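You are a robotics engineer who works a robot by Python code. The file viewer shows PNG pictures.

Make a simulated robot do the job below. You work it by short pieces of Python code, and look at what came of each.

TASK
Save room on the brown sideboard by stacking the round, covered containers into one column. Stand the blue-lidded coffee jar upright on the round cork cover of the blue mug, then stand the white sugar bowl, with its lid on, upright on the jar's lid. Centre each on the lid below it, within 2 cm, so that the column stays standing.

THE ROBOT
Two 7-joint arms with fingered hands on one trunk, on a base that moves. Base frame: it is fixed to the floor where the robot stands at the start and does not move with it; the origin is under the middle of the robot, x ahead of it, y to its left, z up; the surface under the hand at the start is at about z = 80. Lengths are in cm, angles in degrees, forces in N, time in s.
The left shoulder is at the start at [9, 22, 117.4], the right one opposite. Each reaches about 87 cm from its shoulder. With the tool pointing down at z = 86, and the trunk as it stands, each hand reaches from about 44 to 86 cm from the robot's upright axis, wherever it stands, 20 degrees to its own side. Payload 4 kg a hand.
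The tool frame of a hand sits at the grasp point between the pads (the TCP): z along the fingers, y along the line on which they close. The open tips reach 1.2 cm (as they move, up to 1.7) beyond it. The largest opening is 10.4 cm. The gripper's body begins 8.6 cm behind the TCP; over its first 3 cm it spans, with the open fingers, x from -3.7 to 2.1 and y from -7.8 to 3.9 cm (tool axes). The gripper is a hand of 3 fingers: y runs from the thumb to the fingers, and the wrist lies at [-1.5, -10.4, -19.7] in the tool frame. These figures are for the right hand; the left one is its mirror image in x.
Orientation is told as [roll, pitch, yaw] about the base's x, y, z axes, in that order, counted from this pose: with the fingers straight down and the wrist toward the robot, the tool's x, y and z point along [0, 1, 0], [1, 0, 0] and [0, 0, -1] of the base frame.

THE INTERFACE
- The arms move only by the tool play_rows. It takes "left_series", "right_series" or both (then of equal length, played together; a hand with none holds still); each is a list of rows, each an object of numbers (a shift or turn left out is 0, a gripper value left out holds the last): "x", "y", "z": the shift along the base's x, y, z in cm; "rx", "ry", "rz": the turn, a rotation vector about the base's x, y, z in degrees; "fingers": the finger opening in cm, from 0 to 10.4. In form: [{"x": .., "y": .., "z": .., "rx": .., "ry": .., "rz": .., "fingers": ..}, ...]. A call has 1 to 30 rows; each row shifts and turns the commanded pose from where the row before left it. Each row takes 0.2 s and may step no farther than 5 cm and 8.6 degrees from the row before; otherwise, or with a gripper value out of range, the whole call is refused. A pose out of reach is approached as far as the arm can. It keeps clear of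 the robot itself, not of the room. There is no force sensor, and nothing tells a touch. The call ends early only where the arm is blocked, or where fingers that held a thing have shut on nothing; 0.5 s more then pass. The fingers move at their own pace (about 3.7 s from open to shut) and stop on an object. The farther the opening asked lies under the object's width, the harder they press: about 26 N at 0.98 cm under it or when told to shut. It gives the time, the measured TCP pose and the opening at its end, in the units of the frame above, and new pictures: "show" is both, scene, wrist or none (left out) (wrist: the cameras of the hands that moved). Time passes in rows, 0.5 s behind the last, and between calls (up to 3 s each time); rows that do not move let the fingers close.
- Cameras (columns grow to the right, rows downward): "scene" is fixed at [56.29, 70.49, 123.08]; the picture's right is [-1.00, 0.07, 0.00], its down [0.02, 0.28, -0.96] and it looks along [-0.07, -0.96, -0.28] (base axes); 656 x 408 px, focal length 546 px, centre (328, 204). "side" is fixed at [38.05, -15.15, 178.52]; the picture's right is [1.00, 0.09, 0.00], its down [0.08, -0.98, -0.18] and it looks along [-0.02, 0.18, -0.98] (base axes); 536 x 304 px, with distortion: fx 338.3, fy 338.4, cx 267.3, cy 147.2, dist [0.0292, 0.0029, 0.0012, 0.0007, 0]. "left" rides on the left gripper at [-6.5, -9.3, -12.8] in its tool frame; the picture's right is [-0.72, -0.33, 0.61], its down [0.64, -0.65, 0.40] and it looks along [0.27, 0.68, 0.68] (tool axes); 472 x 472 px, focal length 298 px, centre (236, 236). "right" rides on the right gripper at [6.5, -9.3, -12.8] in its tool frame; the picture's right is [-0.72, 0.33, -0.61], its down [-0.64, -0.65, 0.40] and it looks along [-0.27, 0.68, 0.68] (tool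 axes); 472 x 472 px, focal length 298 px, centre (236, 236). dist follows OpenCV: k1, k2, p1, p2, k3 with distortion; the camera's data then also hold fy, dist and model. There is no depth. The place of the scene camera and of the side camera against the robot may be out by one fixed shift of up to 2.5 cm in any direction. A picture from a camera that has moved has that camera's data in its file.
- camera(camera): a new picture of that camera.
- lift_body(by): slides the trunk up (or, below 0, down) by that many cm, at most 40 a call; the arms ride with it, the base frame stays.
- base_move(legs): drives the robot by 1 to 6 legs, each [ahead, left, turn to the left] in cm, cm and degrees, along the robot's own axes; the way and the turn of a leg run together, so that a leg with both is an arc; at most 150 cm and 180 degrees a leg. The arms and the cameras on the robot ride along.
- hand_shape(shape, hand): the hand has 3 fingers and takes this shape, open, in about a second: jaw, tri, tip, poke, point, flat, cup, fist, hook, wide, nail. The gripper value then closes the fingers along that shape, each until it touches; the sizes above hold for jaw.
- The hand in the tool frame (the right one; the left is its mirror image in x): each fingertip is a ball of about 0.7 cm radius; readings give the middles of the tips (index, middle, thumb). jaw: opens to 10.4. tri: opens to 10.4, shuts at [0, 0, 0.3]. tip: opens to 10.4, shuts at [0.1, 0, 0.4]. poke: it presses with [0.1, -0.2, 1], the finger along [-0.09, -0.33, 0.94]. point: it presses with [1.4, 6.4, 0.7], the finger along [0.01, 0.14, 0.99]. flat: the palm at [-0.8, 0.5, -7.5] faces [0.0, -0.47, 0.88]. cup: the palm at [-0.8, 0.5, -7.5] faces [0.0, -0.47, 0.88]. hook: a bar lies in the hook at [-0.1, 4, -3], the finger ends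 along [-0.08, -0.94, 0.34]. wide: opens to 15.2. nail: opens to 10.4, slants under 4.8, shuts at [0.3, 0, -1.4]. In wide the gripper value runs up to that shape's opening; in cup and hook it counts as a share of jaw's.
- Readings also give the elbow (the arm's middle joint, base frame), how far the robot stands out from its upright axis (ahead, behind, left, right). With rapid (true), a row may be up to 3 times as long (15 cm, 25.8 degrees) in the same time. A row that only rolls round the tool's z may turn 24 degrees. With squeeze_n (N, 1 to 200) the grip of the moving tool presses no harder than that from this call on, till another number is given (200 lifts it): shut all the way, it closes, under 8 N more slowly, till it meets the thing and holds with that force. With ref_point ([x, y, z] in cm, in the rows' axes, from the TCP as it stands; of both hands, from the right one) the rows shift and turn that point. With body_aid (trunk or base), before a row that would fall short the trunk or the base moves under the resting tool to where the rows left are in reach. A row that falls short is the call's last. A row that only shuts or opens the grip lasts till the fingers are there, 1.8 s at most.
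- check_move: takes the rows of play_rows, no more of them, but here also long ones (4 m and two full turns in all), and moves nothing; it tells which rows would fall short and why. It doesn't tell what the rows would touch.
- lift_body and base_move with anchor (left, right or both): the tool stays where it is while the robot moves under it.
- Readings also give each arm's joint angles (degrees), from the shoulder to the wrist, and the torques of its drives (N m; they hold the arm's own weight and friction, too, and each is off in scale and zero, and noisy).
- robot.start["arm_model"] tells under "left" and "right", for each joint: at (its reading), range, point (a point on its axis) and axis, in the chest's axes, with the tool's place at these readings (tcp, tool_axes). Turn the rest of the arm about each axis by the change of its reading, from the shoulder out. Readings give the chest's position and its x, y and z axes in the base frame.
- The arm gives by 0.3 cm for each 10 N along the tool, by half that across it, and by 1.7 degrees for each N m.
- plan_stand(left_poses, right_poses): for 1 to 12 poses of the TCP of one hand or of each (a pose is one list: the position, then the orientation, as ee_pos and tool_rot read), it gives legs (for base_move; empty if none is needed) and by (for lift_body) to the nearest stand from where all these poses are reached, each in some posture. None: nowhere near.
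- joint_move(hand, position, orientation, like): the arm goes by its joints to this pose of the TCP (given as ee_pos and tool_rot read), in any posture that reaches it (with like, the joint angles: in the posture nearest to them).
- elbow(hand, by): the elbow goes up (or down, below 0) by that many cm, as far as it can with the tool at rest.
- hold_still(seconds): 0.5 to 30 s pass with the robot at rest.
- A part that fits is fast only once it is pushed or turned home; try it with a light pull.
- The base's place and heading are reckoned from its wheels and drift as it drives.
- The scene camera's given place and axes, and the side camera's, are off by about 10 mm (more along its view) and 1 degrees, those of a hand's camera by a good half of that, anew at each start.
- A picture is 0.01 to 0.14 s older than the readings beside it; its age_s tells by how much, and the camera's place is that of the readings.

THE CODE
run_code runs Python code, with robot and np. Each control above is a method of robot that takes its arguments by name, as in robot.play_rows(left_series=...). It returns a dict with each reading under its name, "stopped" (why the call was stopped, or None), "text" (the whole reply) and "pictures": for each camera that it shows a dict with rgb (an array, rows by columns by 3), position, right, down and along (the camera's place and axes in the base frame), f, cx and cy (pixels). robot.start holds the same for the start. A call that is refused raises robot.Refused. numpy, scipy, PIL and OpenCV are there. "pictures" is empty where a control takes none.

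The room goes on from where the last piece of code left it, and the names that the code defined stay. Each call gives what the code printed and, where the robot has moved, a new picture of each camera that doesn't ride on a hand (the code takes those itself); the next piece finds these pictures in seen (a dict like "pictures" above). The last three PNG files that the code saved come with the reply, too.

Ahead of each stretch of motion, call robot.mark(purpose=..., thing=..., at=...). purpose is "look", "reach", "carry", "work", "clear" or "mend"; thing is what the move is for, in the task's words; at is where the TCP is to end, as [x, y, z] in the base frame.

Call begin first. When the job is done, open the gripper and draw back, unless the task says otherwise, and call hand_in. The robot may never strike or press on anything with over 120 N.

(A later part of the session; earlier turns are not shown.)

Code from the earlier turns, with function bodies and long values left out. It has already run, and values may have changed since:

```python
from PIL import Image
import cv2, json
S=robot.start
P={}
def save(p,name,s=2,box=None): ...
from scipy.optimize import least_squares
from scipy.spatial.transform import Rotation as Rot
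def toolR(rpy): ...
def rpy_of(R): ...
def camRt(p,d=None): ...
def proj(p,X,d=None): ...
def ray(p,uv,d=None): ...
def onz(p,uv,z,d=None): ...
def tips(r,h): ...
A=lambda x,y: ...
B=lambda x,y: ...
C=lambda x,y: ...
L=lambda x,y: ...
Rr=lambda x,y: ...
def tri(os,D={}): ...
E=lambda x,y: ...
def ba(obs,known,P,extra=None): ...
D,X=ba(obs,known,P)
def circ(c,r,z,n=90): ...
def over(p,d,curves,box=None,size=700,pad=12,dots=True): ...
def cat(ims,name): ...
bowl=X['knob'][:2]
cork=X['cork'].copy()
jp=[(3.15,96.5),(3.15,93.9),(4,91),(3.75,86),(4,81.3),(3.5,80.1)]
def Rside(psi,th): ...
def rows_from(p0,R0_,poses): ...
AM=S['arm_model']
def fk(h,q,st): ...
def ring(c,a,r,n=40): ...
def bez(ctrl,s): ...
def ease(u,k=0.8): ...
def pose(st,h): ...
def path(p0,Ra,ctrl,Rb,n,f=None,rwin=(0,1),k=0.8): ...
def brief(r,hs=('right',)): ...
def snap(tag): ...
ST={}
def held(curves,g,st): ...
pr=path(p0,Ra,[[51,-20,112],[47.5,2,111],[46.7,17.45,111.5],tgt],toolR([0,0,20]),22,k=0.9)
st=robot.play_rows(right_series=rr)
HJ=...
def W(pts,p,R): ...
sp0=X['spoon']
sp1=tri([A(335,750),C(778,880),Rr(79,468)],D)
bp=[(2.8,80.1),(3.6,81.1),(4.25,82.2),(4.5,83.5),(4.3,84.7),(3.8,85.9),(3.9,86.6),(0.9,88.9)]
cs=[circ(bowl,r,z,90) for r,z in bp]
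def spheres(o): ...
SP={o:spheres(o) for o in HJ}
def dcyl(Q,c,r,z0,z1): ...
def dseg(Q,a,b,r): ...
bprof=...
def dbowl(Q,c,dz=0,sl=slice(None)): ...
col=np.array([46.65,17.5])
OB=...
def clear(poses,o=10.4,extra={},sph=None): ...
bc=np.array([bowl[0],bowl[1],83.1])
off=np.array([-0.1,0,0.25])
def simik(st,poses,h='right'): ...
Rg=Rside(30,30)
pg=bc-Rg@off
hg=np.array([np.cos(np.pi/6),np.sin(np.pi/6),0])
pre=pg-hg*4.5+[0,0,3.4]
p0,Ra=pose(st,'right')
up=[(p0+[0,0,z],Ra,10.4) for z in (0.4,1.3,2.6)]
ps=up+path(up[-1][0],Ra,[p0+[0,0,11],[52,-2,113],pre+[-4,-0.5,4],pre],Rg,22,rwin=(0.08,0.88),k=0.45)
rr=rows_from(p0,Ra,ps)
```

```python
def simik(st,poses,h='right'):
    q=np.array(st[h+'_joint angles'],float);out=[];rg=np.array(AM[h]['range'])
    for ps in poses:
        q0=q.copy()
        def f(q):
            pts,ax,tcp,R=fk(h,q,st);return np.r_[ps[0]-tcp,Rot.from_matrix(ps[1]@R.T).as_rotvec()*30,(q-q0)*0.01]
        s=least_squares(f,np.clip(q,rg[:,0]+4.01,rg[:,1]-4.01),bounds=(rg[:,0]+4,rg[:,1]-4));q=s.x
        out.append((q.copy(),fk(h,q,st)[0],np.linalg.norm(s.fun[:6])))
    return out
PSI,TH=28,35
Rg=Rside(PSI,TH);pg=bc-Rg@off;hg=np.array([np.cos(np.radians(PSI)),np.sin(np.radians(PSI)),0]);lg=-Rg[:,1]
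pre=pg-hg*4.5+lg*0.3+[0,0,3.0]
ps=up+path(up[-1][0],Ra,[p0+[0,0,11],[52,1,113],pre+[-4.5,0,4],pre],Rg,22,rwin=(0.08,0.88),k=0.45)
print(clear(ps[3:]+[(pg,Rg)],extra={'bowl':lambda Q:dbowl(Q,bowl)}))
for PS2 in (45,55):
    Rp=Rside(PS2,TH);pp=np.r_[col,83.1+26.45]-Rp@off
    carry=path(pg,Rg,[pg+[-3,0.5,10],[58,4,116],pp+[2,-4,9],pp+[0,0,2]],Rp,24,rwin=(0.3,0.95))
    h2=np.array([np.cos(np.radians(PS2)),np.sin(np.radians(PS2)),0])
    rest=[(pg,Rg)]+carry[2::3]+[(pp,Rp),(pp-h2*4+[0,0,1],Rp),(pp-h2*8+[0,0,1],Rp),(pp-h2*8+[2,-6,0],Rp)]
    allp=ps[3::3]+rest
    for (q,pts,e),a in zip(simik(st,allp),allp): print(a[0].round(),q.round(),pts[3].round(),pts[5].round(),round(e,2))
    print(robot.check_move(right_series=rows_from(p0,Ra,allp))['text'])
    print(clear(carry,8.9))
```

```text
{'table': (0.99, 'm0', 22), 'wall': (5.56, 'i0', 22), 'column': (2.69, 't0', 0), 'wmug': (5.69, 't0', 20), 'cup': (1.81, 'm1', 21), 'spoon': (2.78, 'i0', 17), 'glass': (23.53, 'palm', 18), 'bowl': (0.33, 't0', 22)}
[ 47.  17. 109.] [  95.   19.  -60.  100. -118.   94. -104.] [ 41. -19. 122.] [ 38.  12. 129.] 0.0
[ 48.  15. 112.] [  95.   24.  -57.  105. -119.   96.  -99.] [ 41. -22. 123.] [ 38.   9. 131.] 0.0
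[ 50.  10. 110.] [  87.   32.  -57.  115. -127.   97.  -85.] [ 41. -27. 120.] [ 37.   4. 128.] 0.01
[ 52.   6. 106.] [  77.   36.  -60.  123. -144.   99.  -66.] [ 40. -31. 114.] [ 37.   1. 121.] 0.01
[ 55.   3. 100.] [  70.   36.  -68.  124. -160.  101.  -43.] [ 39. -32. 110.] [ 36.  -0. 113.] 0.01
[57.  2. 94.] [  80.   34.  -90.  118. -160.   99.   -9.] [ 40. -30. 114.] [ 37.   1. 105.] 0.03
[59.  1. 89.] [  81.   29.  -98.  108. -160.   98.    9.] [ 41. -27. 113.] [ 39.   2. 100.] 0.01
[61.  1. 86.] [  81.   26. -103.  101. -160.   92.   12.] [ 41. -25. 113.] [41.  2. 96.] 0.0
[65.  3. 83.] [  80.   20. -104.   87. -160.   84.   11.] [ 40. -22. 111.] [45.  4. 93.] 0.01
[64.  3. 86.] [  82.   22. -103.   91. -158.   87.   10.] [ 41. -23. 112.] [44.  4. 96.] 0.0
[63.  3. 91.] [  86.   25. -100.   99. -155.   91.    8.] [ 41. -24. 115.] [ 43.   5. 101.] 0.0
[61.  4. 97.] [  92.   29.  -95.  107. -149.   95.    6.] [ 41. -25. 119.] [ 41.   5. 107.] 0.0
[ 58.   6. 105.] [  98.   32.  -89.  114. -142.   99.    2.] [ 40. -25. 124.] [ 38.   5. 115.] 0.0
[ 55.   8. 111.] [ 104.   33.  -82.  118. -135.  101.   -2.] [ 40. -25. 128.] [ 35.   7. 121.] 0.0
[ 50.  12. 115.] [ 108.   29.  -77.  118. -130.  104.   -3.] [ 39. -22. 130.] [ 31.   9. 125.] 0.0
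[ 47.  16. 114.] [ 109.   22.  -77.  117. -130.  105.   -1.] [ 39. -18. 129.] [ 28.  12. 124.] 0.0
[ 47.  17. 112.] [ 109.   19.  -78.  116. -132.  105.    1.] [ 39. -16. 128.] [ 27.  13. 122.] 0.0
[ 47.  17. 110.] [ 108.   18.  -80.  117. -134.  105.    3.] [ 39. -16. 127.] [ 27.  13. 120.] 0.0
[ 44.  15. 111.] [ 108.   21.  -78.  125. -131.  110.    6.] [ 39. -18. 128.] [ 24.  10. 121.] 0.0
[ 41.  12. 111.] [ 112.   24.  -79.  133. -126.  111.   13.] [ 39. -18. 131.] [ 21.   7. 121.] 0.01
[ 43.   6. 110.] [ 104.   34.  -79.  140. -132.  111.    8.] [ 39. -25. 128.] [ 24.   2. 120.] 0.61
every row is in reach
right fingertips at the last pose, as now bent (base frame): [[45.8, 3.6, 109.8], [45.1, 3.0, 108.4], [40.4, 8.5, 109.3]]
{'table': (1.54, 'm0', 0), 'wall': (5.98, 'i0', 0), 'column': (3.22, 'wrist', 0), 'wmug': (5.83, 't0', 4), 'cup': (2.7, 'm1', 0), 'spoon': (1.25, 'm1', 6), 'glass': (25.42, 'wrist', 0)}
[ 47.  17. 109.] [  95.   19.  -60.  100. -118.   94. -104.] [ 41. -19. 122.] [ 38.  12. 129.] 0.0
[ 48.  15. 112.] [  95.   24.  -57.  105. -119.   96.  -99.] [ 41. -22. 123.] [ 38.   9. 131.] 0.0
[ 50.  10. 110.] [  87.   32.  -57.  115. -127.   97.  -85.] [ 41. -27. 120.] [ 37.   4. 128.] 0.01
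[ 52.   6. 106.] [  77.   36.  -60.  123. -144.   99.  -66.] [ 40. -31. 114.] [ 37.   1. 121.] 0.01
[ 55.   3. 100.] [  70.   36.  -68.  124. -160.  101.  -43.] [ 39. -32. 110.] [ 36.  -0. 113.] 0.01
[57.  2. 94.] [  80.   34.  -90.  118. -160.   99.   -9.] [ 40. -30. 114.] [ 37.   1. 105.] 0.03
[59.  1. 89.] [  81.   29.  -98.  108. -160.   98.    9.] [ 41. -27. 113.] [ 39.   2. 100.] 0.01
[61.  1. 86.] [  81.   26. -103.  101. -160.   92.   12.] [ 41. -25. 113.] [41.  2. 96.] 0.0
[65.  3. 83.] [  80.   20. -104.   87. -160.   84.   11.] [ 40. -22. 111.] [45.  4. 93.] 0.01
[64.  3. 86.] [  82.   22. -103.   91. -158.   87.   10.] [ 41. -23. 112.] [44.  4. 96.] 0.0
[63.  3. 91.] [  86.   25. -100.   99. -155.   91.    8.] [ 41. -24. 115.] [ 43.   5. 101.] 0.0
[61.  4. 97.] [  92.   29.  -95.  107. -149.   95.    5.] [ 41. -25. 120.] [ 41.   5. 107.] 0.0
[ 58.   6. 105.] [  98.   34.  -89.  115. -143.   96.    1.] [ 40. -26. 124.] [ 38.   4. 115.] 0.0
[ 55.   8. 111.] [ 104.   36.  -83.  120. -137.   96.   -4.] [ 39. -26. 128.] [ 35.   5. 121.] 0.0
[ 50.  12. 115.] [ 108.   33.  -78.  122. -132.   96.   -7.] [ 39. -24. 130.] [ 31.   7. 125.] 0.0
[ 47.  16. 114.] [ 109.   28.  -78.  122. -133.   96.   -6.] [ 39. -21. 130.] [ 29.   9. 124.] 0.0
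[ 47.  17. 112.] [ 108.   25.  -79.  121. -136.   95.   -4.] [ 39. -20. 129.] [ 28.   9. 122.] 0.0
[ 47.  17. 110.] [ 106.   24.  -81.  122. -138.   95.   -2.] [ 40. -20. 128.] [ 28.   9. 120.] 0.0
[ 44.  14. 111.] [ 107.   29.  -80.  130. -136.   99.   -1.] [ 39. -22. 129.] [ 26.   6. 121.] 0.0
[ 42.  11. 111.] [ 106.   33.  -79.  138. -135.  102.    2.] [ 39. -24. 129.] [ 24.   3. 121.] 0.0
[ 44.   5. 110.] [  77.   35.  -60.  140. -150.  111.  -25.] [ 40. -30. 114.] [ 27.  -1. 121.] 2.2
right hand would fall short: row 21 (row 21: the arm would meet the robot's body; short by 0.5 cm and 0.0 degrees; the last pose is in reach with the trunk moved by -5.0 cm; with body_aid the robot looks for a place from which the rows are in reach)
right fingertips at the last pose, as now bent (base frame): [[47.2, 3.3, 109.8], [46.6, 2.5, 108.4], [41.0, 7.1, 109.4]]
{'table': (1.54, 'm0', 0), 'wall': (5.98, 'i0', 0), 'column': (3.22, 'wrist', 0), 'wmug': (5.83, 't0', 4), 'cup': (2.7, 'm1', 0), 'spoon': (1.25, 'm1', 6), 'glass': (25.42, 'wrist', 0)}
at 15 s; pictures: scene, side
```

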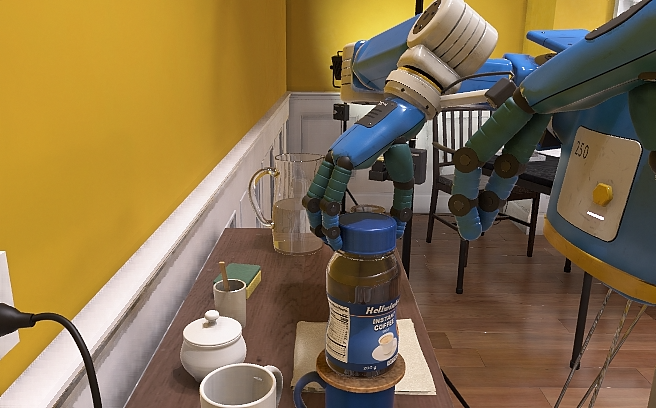

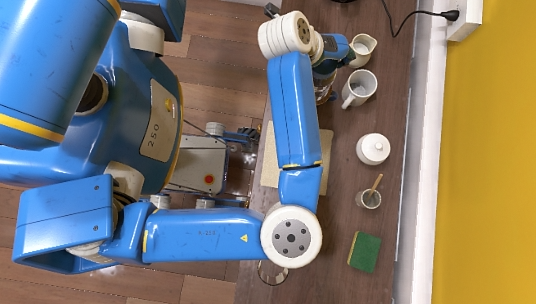

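```python
p0,Ra=pose(st,'right')
ps=up+path(up[-1][0],Ra,[p0+[0,0,11],[52,1,113],pre+[-4.5,0,4],pre],Rg,25,rwin=(0.08,0.9),k=0.45)
rr=rows_from(p0,Ra,ps)
ck=robot.check_move(right_series=[{'fingers':9.0}]+rr);print(ck['text'])
if 'every row' in ck['text']:
    robot.mark(purpose='clear',thing='blue-lidded coffee jar',at=[float(v) for v in ps[3][0]])
    st=robot.play_rows(right_series=[{'fingers':9.0}]+rr[:4]);brief(st)
    if st['stopped'] is None:
        robot.mark(purpose='reach',thing='white sugar bowl',at=[float(v) for v in pg])
        st=robot.play_rows(right_series=rr[4:]);brief(st)
    ST[6]=st;snap(6);print(pre,rpy_of(Rg))
    bp=[(2.8,80.05),(4.5,83.2),(3.9,86.55),(0.9,88.9)]
    cs=[circ(bowl,r,z,90) for r,z in bp]+[tips(st,'right')]
    cat([over(P[c+'6'],D[c],cs,size=800) for c in ['scene','right']],'a.png')
    cat([over(P[c+'6'],D[c],cs,size=800) for c in ['side']],'b.png')
    cs=[circ(col,r,z+9.85,60) for r,z in jp]+[circ(cork,5,89.9)]
    cat([over(P[c+'6'],D[c],cs,size=620) for c in ['scene','side','left']],'c.png')
```

```text
every row is in reach
right fingertips at the last pose, as now bent (base frame): [[63.1, -1.7, 86.3], [62.2, -2.0, 84.9], [59.3, 4.6, 85.9]]
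t 17.9 stopped None chest [0.2, 0.22, 115.98] [0.14, 0.17, -0.1]
right {'ee_pos': [46.79, 17.34, 108.67], 'tool_rot': [0.1, 0.2, 20.1], 'width': 9.77, 'shape': 'jaw', 'fingertips': [[0.57, 5.68, 0.29], [-1.13, 5.87, 0.39], [0.0, -5.89, 0.17]], 'joint angles': [94.2, 18.8, -59.6, 101.1, -119.5, 94.7, -103.6], 'joint torques': [13.91, 5.18, 8.12, -0.58, -0.4, -0.27, -0.05], 'elbow': [40.97, -18.94, 121.42]}
t 24.0 stopped None chest [0.36, 0.23, 115.87] [0.14, 0.17, -0.1]
right {'ee_pos': [60.72, 1.19, 86.03], 'tool_rot': [54.8, -0.3, -61.9], 'width': 9.77, 'shape': 'jaw', 'fingertips': [[0.57, 5.68, 0.29], [-1.13, 5.87, 0.39], [0.0, -5.89, 0.17]], 'joint angles': [87.8, 23.5, -110.3, 101.2, -154.2, 89.8, 19.0], 'joint torques': [13.72, 5.82, 5.62, 0.02, -0.65, 0.51, -0.01], 'elbow': [41.31, -23.56, 115.7]}
[60.84934351  1.23005929 86.32530931] [ 5.50000000e+01  2.54444375e-14 -6.20000000e+01]
box (168, 292, 275, 399) scale 7.477
box (85, 221, 283, 419) scale 4.04
box (338, 121, 402, 185) scale 12.5
box (261, 202, 459, 400) scale 3.131
box (275, 36, 355, 116) scale 7.75
box (245, 46, 403, 204) scale 3.924
at 25 s; pictures: scene, side, a.png, b.png, c.png
```

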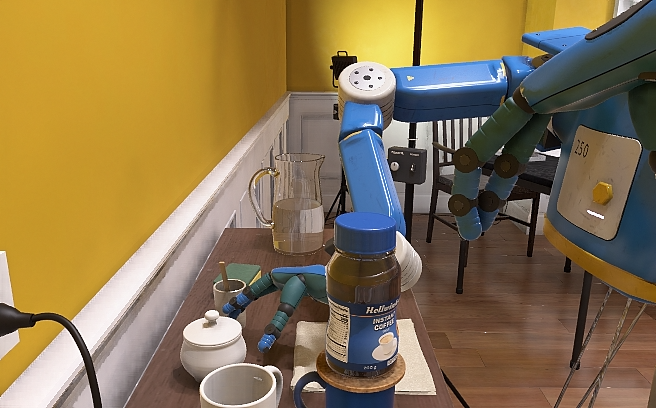

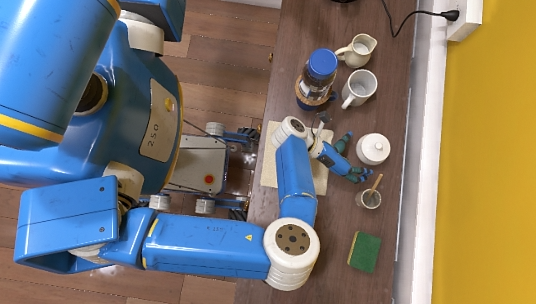

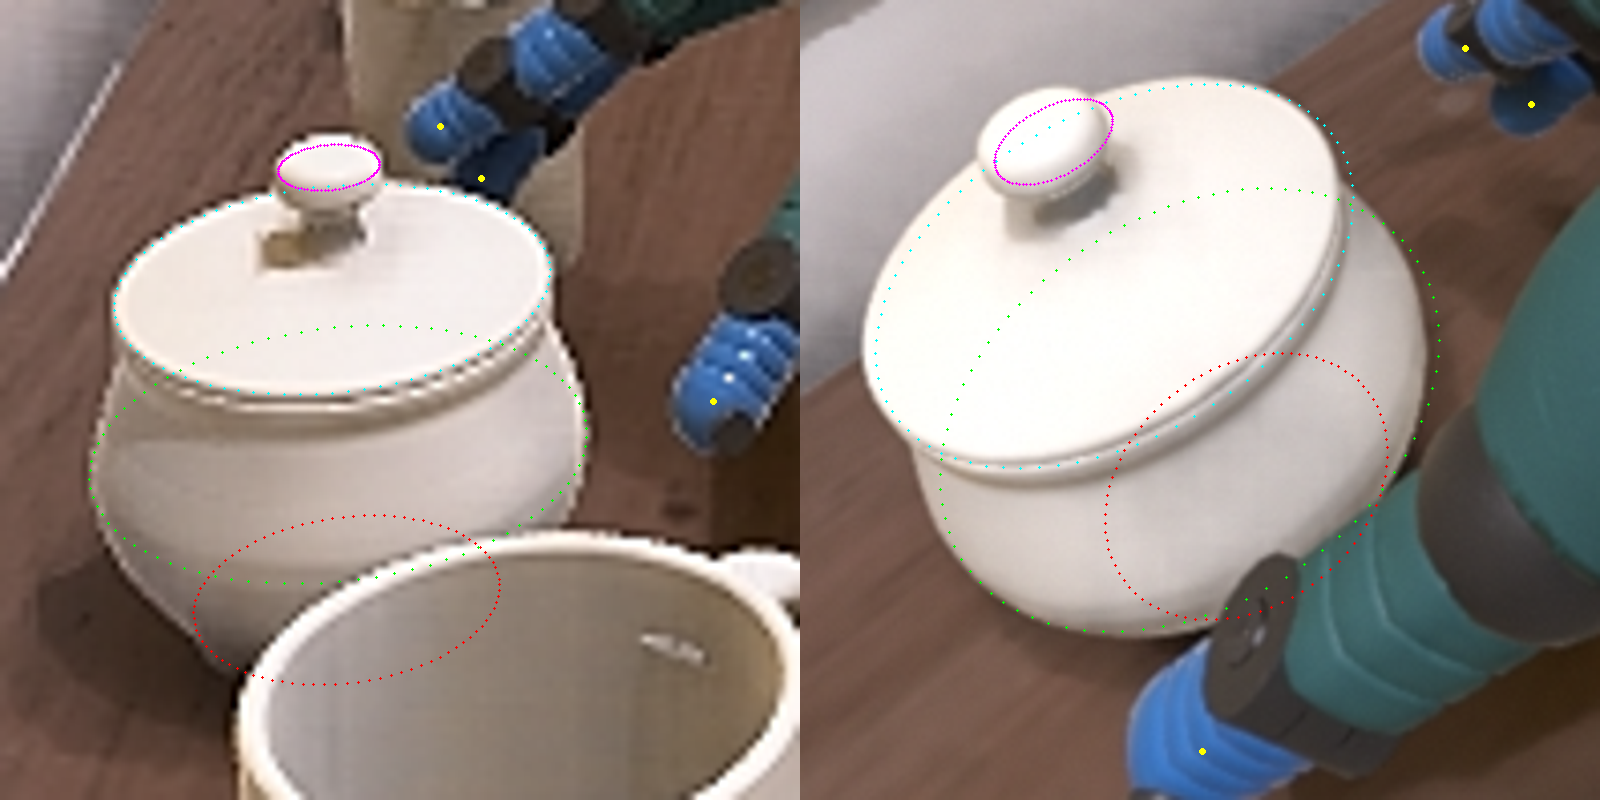

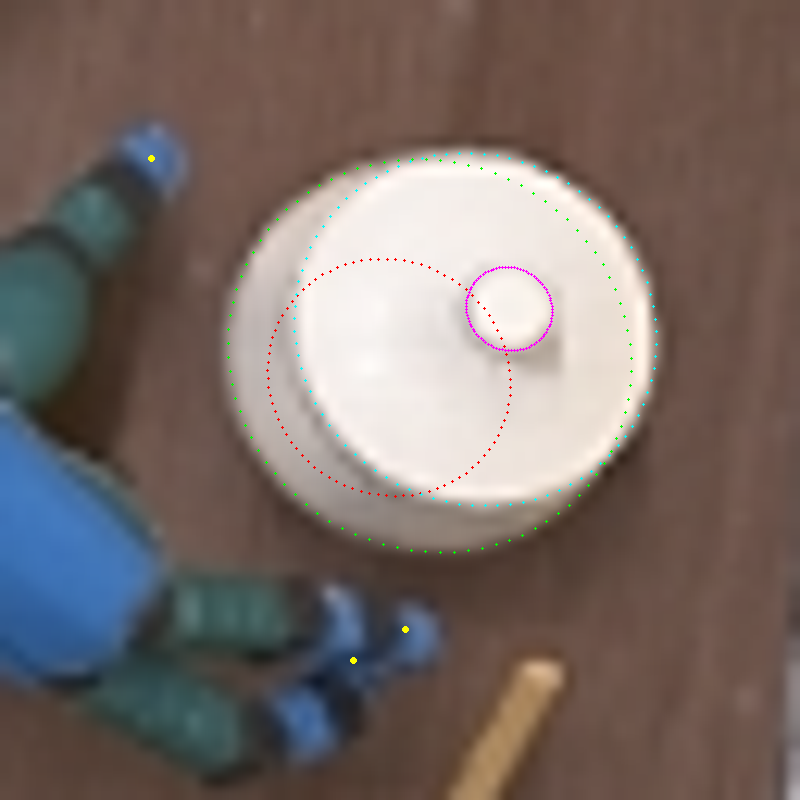

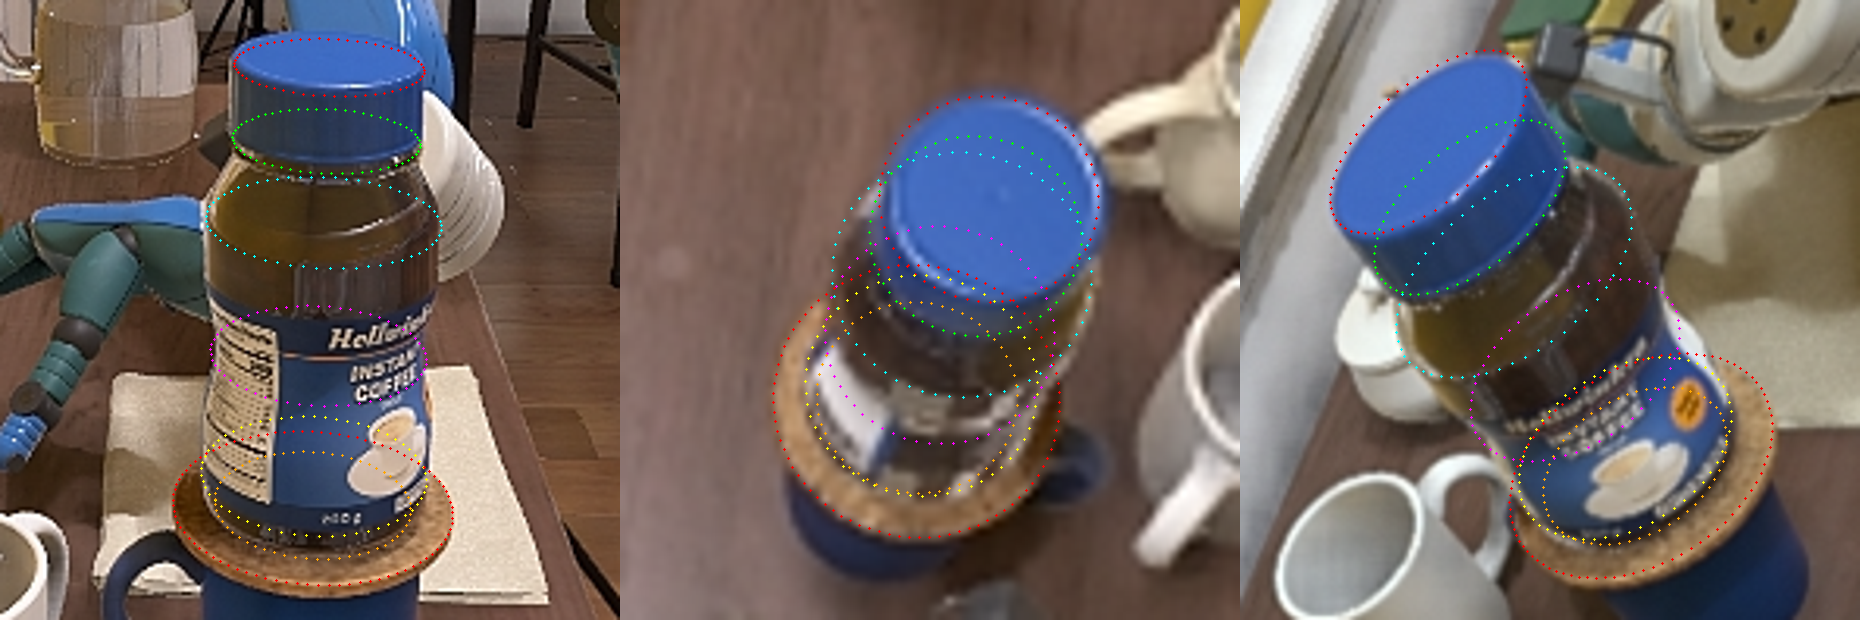

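```python
p0,Ra=pose(st,'right')
pg2=pg+lg*0.1
ps=path(p0,Ra,[pg2-hg*3+[0,0,1.6],pg2-hg*1.5+[0,0,0.6],pg2],Rg,9)
print(clear(ps,extra={'bowl':lambda Q:dbowl(Q,bowl)}))
st=robot.play_rows(right_series=rows_from(p0,Ra,ps));brief(st);ST[7]=st;snap(7);print(pg2)
cs=[circ(bowl,r,z,90) for r,z in bp]+[tips(st,'right')]
cat([over(P[c+'7'],D[c],cs,size=640) for c in ['scene','right','side']],'a.png')
```

```text
{'table': (0.99, 'm0', 8), 'wall': (5.6, 'i0', 8), 'column': (2.94, 'wrist', 8), 'wmug': (5.56, 't0', 3), 'cup': (1.7, 'm1', 3), 'spoon': (2.93, 'm1', 3), 'glass': (23.68, 'wrist', 0), 'bowl': (0.34, 'i1', 8)}
t 28.6 stopped None chest [0.35, 0.37, 116.23] [0.14, 0.17, -0.1]
right {'ee_pos': [65.1, 3.18, 83.39], 'tool_rot': [55.1, 0.1, -62.4], 'width': 9.77, 'shape': 'jaw', 'fingertips': [[0.57, 5.68, 0.29], [-1.13, 5.87, 0.39], [0.0, -5.89, 0.17]], 'joint angles': [86.5, 16.6, -113.1, 86.3, -152.8, 81.4, 18.7], 'joint torques': [15.33, 5.23, 5.12, -0.6, -0.62, 0.4, -0.04], 'elbow': [40.95, -19.88, 114.39]}
[64.91650199  3.1660918  83.32530931]
box (165, 299, 261, 395) scale 6.667
box (118, 199, 333, 414) scale 2.977
box (341, 118, 404, 181) scale 10.159
at 29 s; pictures: scene, side, a.png
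```

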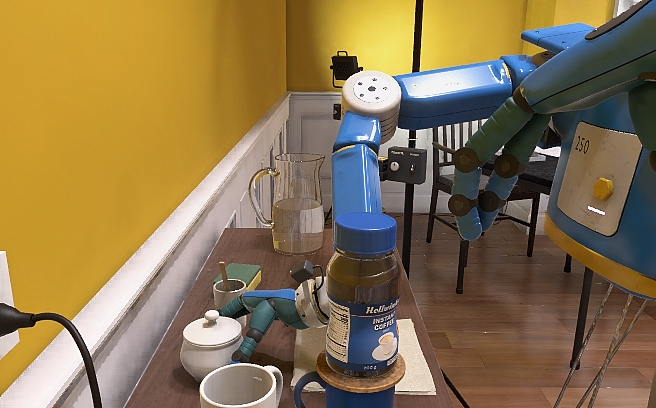

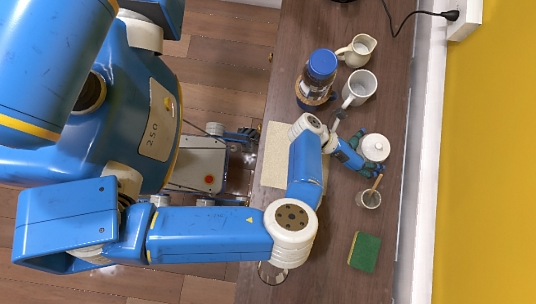

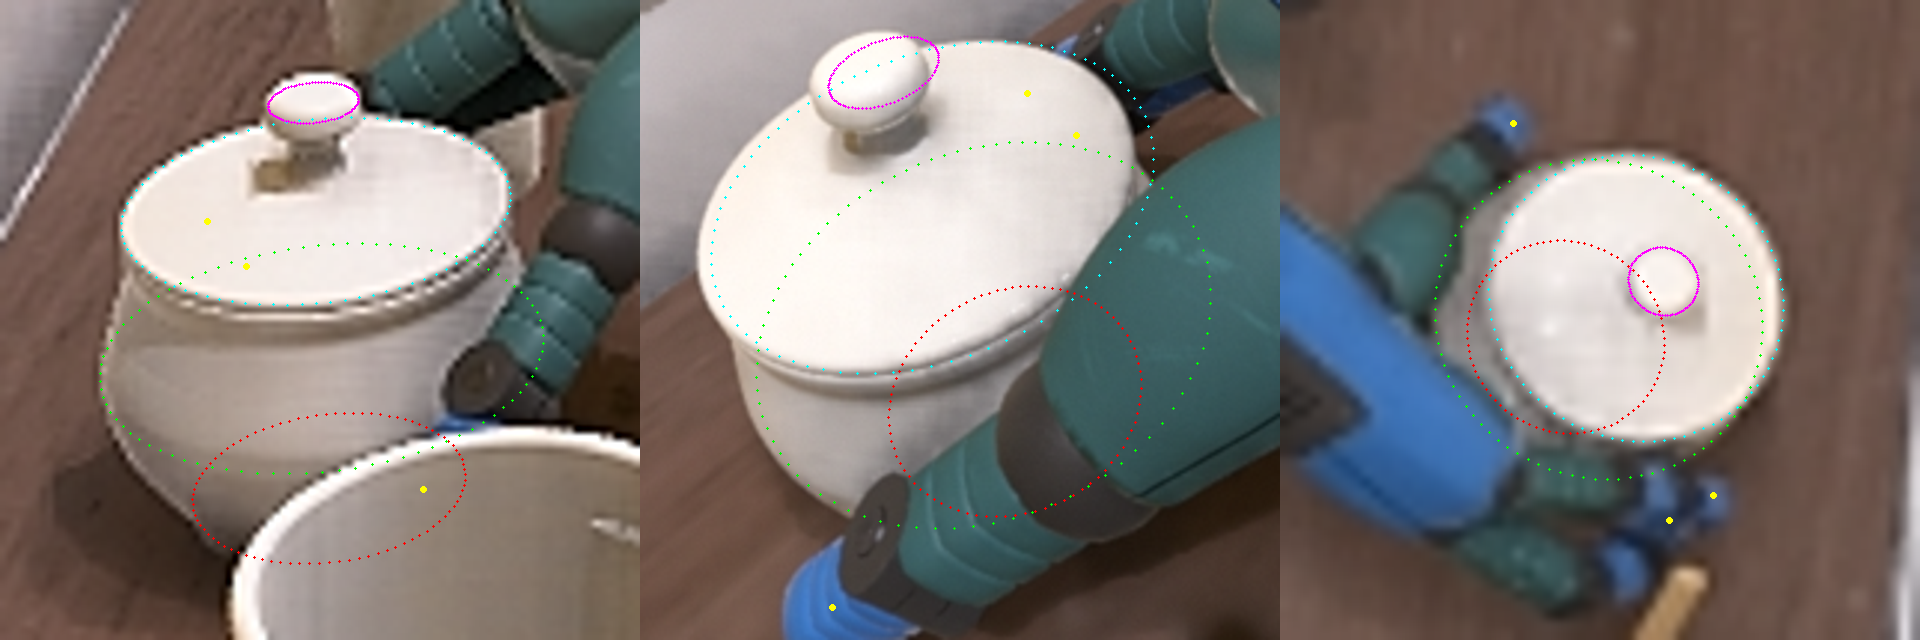

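```python
st=robot.play_rows(right_series=[{'fingers':0}],squeeze_n=20);brief(st);ST[8]=st;snap(8)
cs=[circ(bowl,r,z,90) for r,z in bp]+[tips(st,'right')]
cat([over(P[c+'8'],D[c],cs,size=640) for c in ['scene','right','side']],'a.png')
```

```text
t 32.8 stopped None chest [0.35, 0.36, 116.23] [0.14, 0.17, -0.1]
right {'ee_pos': [65.08, 3.15, 83.41], 'tool_rot': [55.1, 0.0, -62.3], 'width': 8.6, 'shape': 'jaw', 'fingertips': [[0.54, 5.04, 0.5], [-1.08, 4.59, 0.39], [0.04, -4.97, 0.29]], 'joint angles': [86.5, 16.6, -113.1, 86.4, -152.9, 81.5, 18.7], 'joint torques': [15.47, 5.57, 5.83, -1.12, -0.69, 0.38, -0.01], 'elbow': [40.95, -19.88, 114.39]}
box (165, 299, 261, 395) scale 6.667
box (127, 199, 322, 394) scale 3.282
box (344, 119, 402, 177) scale 11.034
at 33 s; pictures: scene, side, a.png
```

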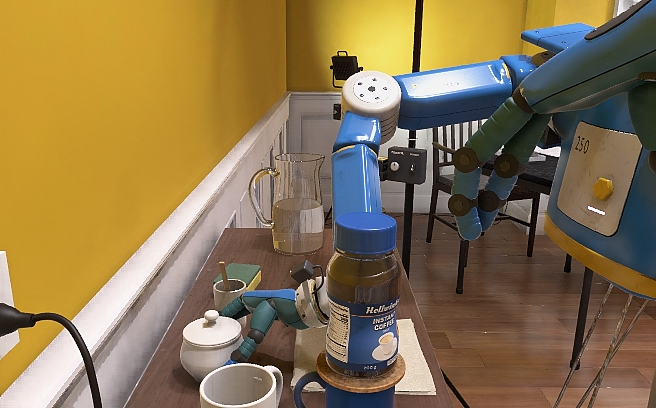

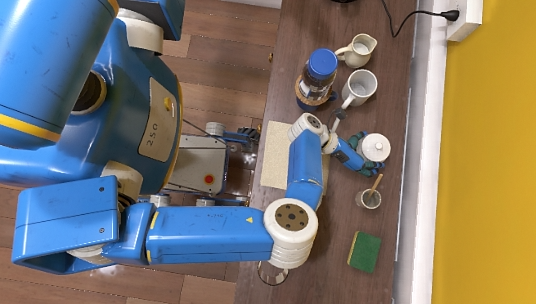

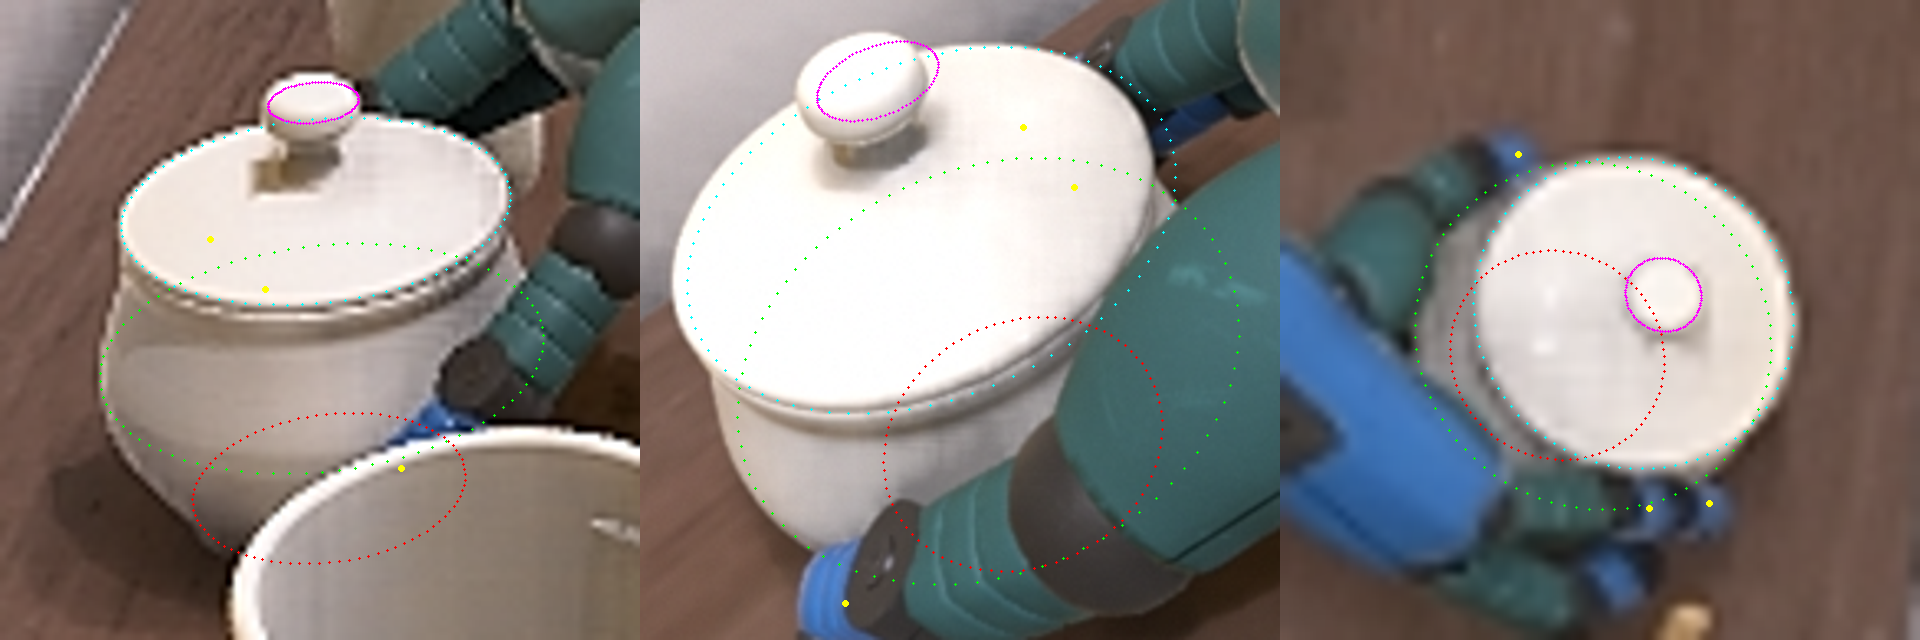

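```python
g_b=pose(st,'right')
col=np.array([46.72,17.45]);ztop=106.55
bloc=(np.array([bowl[0],bowl[1],80.05])-g_b[0])@g_b[1]
Rp=Rot.from_euler('z',26,degrees=True).as_matrix()@g_b[1]
pp=np.r_[col,ztop]-Rp@bloc;print(pp)
robot.mark(purpose='carry',thing='white sugar bowl',at=[float(v) for v in pp])
ps=path(*g_b,[g_b[0]+[0,0,1.2],g_b[0]+[-0.1,0.3,2.5]],g_b[1],4)
st=robot.play_rows(right_series=rows_from(*g_b,ps));brief(st);ST[9]=st;snap(9)
cs=held([circ(bowl,r,z,90) for r,z in bp],g_b,st)+[tips(st,'right')]
cat([over(P[c+'9'],D[c],cs,size=640) for c in ['scene','right','side']],'a.png')
over(P['left9'],D['left'],cs,size=640).save('b.png')
p0,Ra=pose(st,'right')
carry=path(p0,Ra,[p0+[0,3,9],[62,4,110],pp+[6,-8,8],pp+[0,0,7],pp+[0,0,1.8]],Rp,26,rwin=(0.33,0.92),k=0.9)
print(np.array([q[0] for q in carry]).round(1))
print(clear(carry,8.9))
bs=np.vstack([circ(bowl,r,z,24) for r,z in bprof]);bs=(bs-g_b[0])@g_b[1]
print(clear(carry[:-4],sph=(bs,np.zeros(len(bs)),['b']*len(bs))))
print(robot.check_move(right_series=rows_from(p0,Ra,carry+[(pp,Rp)]))['text'])
```

```text
[ 46.70644613  17.44671445 109.91      ]
t 34.1 stopped None chest [0.4, 0.37, 116.23] [0.14, 0.17, -0.1]
right {'ee_pos': [64.93, 3.33, 85.87], 'tool_rot': [55.0, 0.0, -62.4], 'width': 8.55, 'shape': 'jaw', 'fingertips': [[0.55, 4.89, 0.64], [-1.2, 4.5, 0.45], [0.02, -4.97, 0.29]], 'joint angles': [89.1, 18.3, -111.5, 89.5, -151.0, 82.7, 17.5], 'joint torques': [16.88, 5.53, 6.68, -1.97, -0.95, 0.69, 0.03], 'elbow': [41.09, -20.12, 116.25]}
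box (165, 283, 261, 379) scale 6.667
box (131, 197, 325, 391) scale 3.299
box (345, 117, 404, 176) scale 10.847
box (248, 87, 318, 157) scale 9.143
[[ 64.9   3.4  86.2]
 [ 64.9   3.6  86.7]
 [ 64.9   3.8  87.6]
 [ 64.8   4.1  88.7]
 [ 64.7   4.3  90.1]
 [ 64.5   4.5  91.7]
 [ 64.2   4.8  93.5]
 [ 63.8   5.   95.4]
 [ 63.3   5.2  97.5]
 [ 62.6   5.5  99.7]
 [ 61.7   5.9 102. ]
 [ 60.8   6.4 104.2]
 [ 59.6   6.9 106.4]
 [ 58.3   7.6 108.5]
 [ 56.9   8.5 110.3]
 [ 55.4   9.5 112. ]
 [ 53.9  10.6 113.3]
 [ 52.3  11.8 114.2]
 [ 50.8  13.1 114.8]
 [ 49.5  14.4 115. ]
 [ 48.4  15.5 114.8]
 [ 47.5  16.4 114.2]
 [ 47.   17.1 113.4]
 [ 46.8  17.3 112.6]
 [ 46.7  17.4 112. ]
 [ 46.7  17.4 111.7]]
{'table': (3.88, 'm0', 0), 'wall': (5.9, 'i0', 0), 'column': (1.63, 'wrist', 6), 'wmug': (6.08, 't0', 2), 'cup': (3.05, 'm1', 0), 'spoon': (0.85, 'm1', 5), 'glass': (26.32, 'wrist', 0)}
{'table': (2.3, 'b', 0), 'wall': (5.06, 'b', 0), 'column': (4.32, 'b', 21), 'wmug': (7.5, 'b', 4), 'cup': (6.93, 'b', 0), 'spoon': (4.86, 'b', 3), 'glass': (33.58, 'b', 0)}
every row is in reach
right fingertips at the last pose, as now bent (base frame): [[51.1, 15.3, 110.0], [50.1, 14.6, 108.7], [42.8, 20.7, 109.7]]
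at 34 s; pictures: scene, side, a.png, b.png
```

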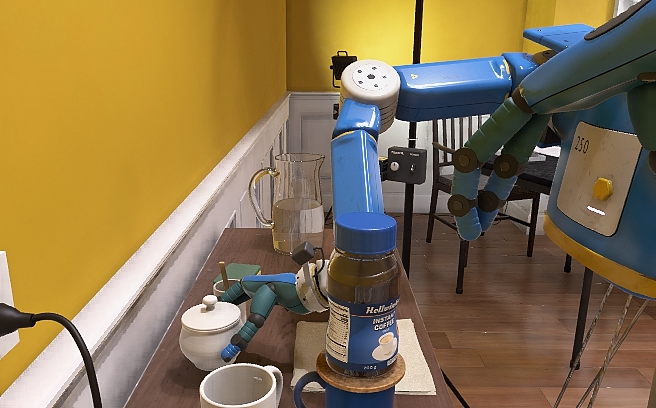

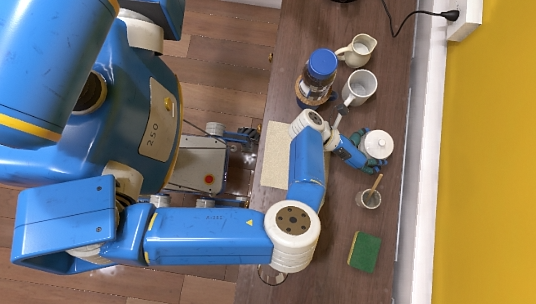

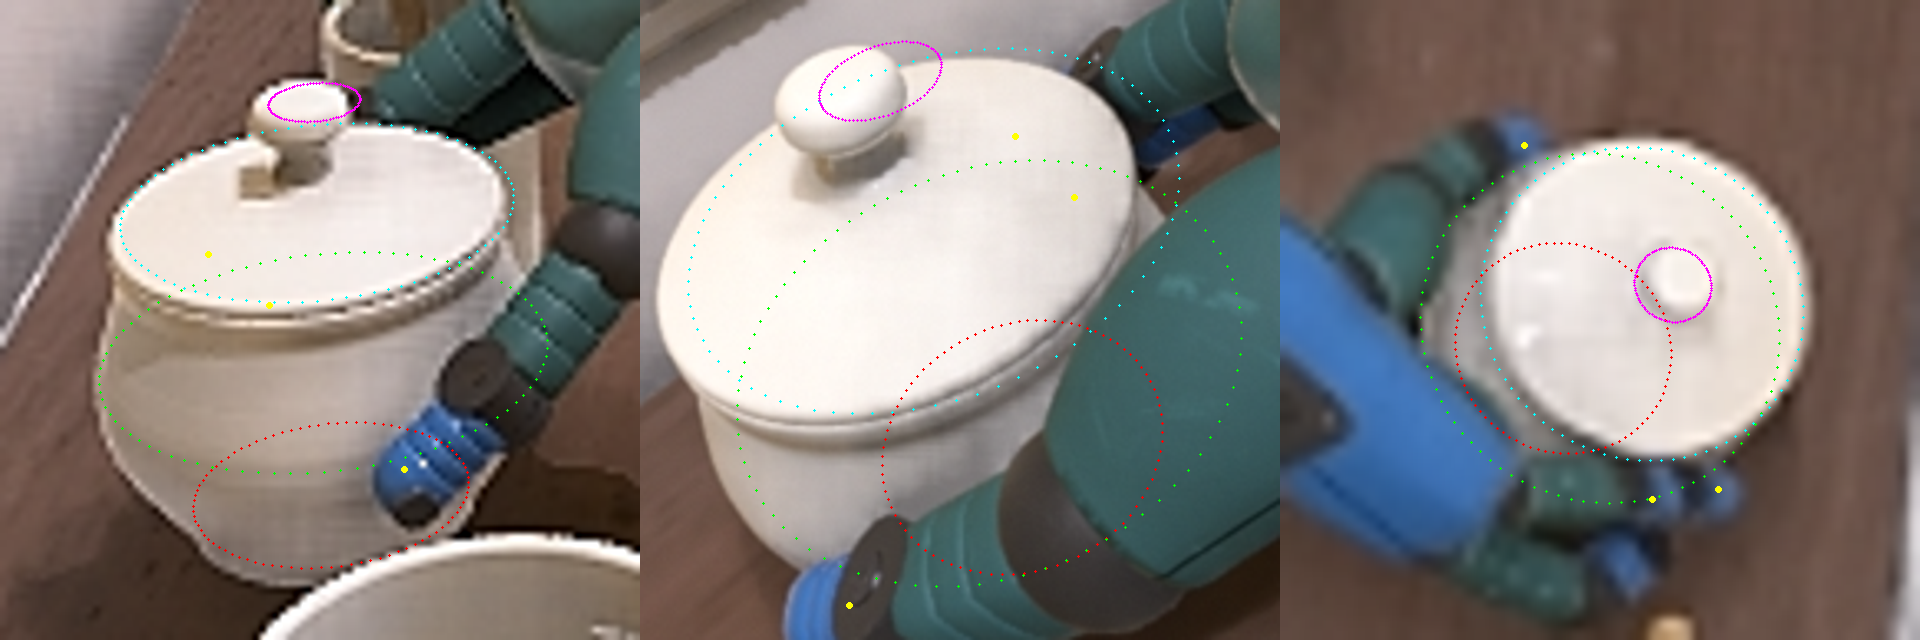

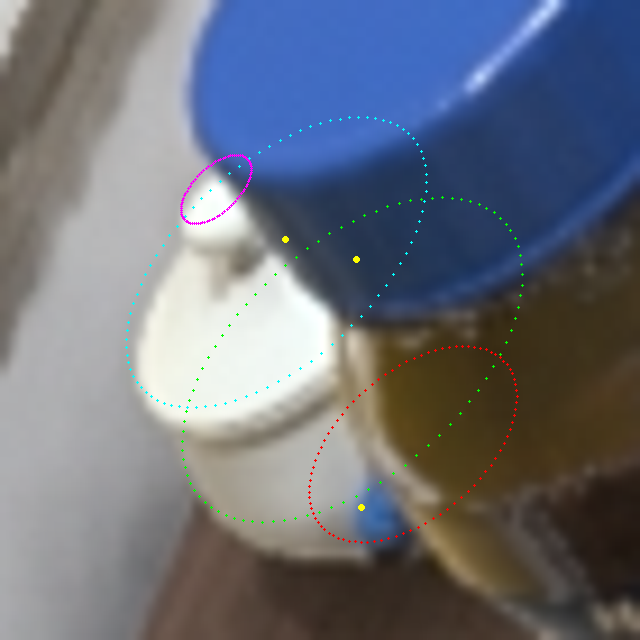

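```python
snap(10)
g=lambda p:cv2.cvtColor(np.asarray(p['rgb']).astype('uint8'),cv2.COLOR_RGB2GRAY)
Image.fromarray(np.dstack([g(P['right9']),g(P['right10']),g(P['right10'])])).crop((110,170,350,410)).resize((900,900),Image.BICUBIC).save('a.png')
res=[]
for dx in (-4,-6,-8,-10):
  for dy in (0,1.5,3):
    for dz in (5,8):
      for c2 in ([62,2,108],[60,0,108],[64,3,108]):
        cr=path(p0,Ra,[p0+[dx,dy,dz],c2,pp+[6,-8,8],pp+[0,0,7],pp+[0,0,1.8]],Rp,26,rwin=(0.33,0.92),k=0.9)
        c=clear(cr[:20],8.9);res.append((min(c['spoon'][0],c['column'][0],c['cup'][0]),dx,dy,dz,c2,c['spoon'],c['column'],c['cup']))
res.sort(key=lambda a:-a[0])
for a in res[:12]:print(a)
```

```text
(2.75, -10, 0, 5, [62, 2, 108], (2.75, 'm1', 2), (2.8, 'cam', 5), (2.94, 'm1', 0))
(2.74, -10, 0, 5, [60, 0, 108], (2.74, 'm1', 2), (2.9, 'cam', 5), (2.94, 'm1', 0))
(2.69, -10, 0, 5, [64, 3, 108], (2.69, 'm0', 6), (2.77, 'cam', 5), (2.94, 'm1', 0))
(2.62, -8, 1.5, 5, [60, 0, 108], (2.62, 'm0', 6), (2.68, 'cam', 5), (2.99, 'm1', 0))
(2.62, -10, 1.5, 8, [60, 0, 108], (2.65, 'm1', 3), (2.62, 'cam', 5), (2.98, 'm1', 0))
(2.59, -8, 1.5, 5, [62, 2, 108], (2.6, 'm1', 6), (2.59, 'cam', 5), (2.99, 'm1', 0))
(2.55, -10, 1.5, 8, [62, 2, 108], (2.66, 'm1', 3), (2.55, 'cam', 5), (2.98, 'm1', 0))
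(2.54, -10, 1.5, 8, [64, 3, 108], (2.65, 'm1', 3), (2.54, 'cam', 5), (2.98, 'm1', 0))
(2.49, -8, 1.5, 5, [64, 3, 108], (2.49, 'm1', 6), (2.59, 'cam', 5), (2.99, 'm1', 0))
(2.48, -6, 3, 5, [60, 0, 108], (2.48, 'm1', 6), (2.54, 'cam', 5), (3.05, 'm1', 0))
(2.46, -6, 3, 5, [62, 2, 108], (2.48, 'm1', 5), (2.46, 'cam', 5), (3.05, 'm1', 0))
(2.46, -8, 3, 8, [60, 0, 108], (2.64, 'm1', 4), (2.46, 'cam', 5), (3.02, 'm1', 0))
at 34 s; pictures: a.png
```

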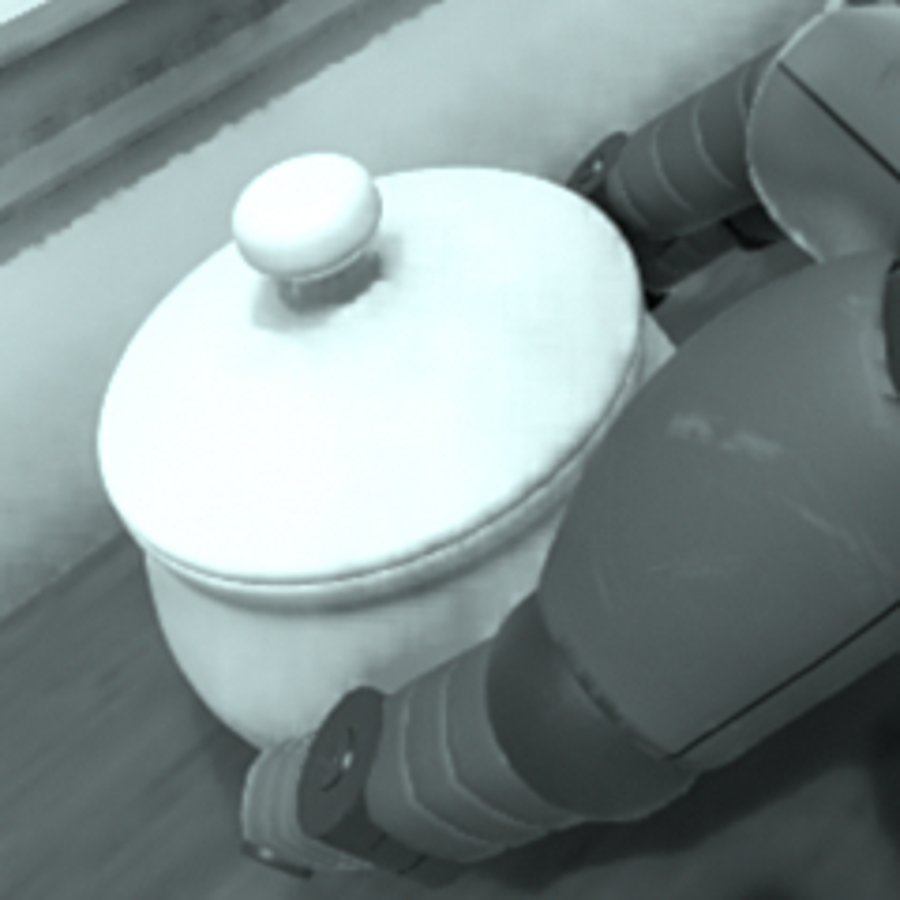

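```python
pq=pp+[-0.08,-0.15,0]
carry=path(p0,Ra,[p0+[-8,1.5,5],[60,0,108],pq+[5,-8,8],pq+[0,0,7],pq+[0,0,1.9]],Rp,28,rwin=(0.33,0.92),k=0.9)
print(clear(carry,8.9));print(clear(carry[:-4],sph=(bs,np.zeros(len(bs)),['b']*len(bs))))
rr=rows_from(p0,Ra,carry);ck=robot.check_move(right_series=rr);print(ck['text'])
if 'every row' in ck['text']:
    st=robot.play_rows(right_series=rr);brief(st);ST[11]=st;snap(11)
    cs=held([circ(bowl,r,z,90) for r,z in bp],g_b,st)+[tips(st,'right'),circ(col,3.15,106.45),circ(col,3.15,103.95)]
    cat([over(P[c+'11'],D[c],cs,size=850) for c in ['scene','right']],'a.png')
    cat([over(P[c+'11'],D[c],cs,size=850) for c in ['side','left']],'b.png')
```

```text
{'table': (3.73, 'm0', 0), 'wall': (6.12, 'i0', 0), 'column': (2.7, 'cam', 5), 'wmug': (4.89, 't0', 5), 'cup': (2.98, 'm1', 0), 'spoon': (2.64, 'm0', 7), 'glass': (26.2, 'wrist', 0)}
{'table': (2.15, 'b', 0), 'wall': (5.28, 'b', 0), 'column': (4.16, 'b', 23), 'wmug': (6.39, 'b', 5), 'cup': (6.87, 'b', 0), 'spoon': (4.73, 'b', 7), 'glass': (31.39, 'b', 8)}
every row is in reach
right fingertips at the last pose, as now bent (base frame): [[51.0, 15.2, 111.9], [50.0, 14.5, 110.6], [42.7, 20.6, 111.7]]
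t 40.2 stopped None chest [0.36, 0.41, 116.24] [0.14, 0.17, -0.1]
right {'ee_pos': [46.64, 17.29, 111.83], 'tool_rot': [54.9, 0.3, -36.5], 'width': 8.64, 'shape': 'jaw', 'fingertips': [[0.49, 4.98, 0.61], [-1.2, 4.5, 0.45], [-0.01, -4.91, 0.31]], 'joint angles': [116.7, 25.4, -86.2, 121.1, -130.3, 90.2, 3.7], 'joint torques': [12.48, 8.36, 7.21, -3.48, -1.17, 0.43, 0.02], 'elbow': [37.51, -18.84, 133.57]}
box (285, 103, 448, 266) scale 5.215
box (119, 200, 341, 422) scale 3.829
box (288, 13, 365, 90) scale 11.039
box (186, -38, 355, 131) scale 5.03
at 40 s; pictures: scene, side, a.png, b.png
```

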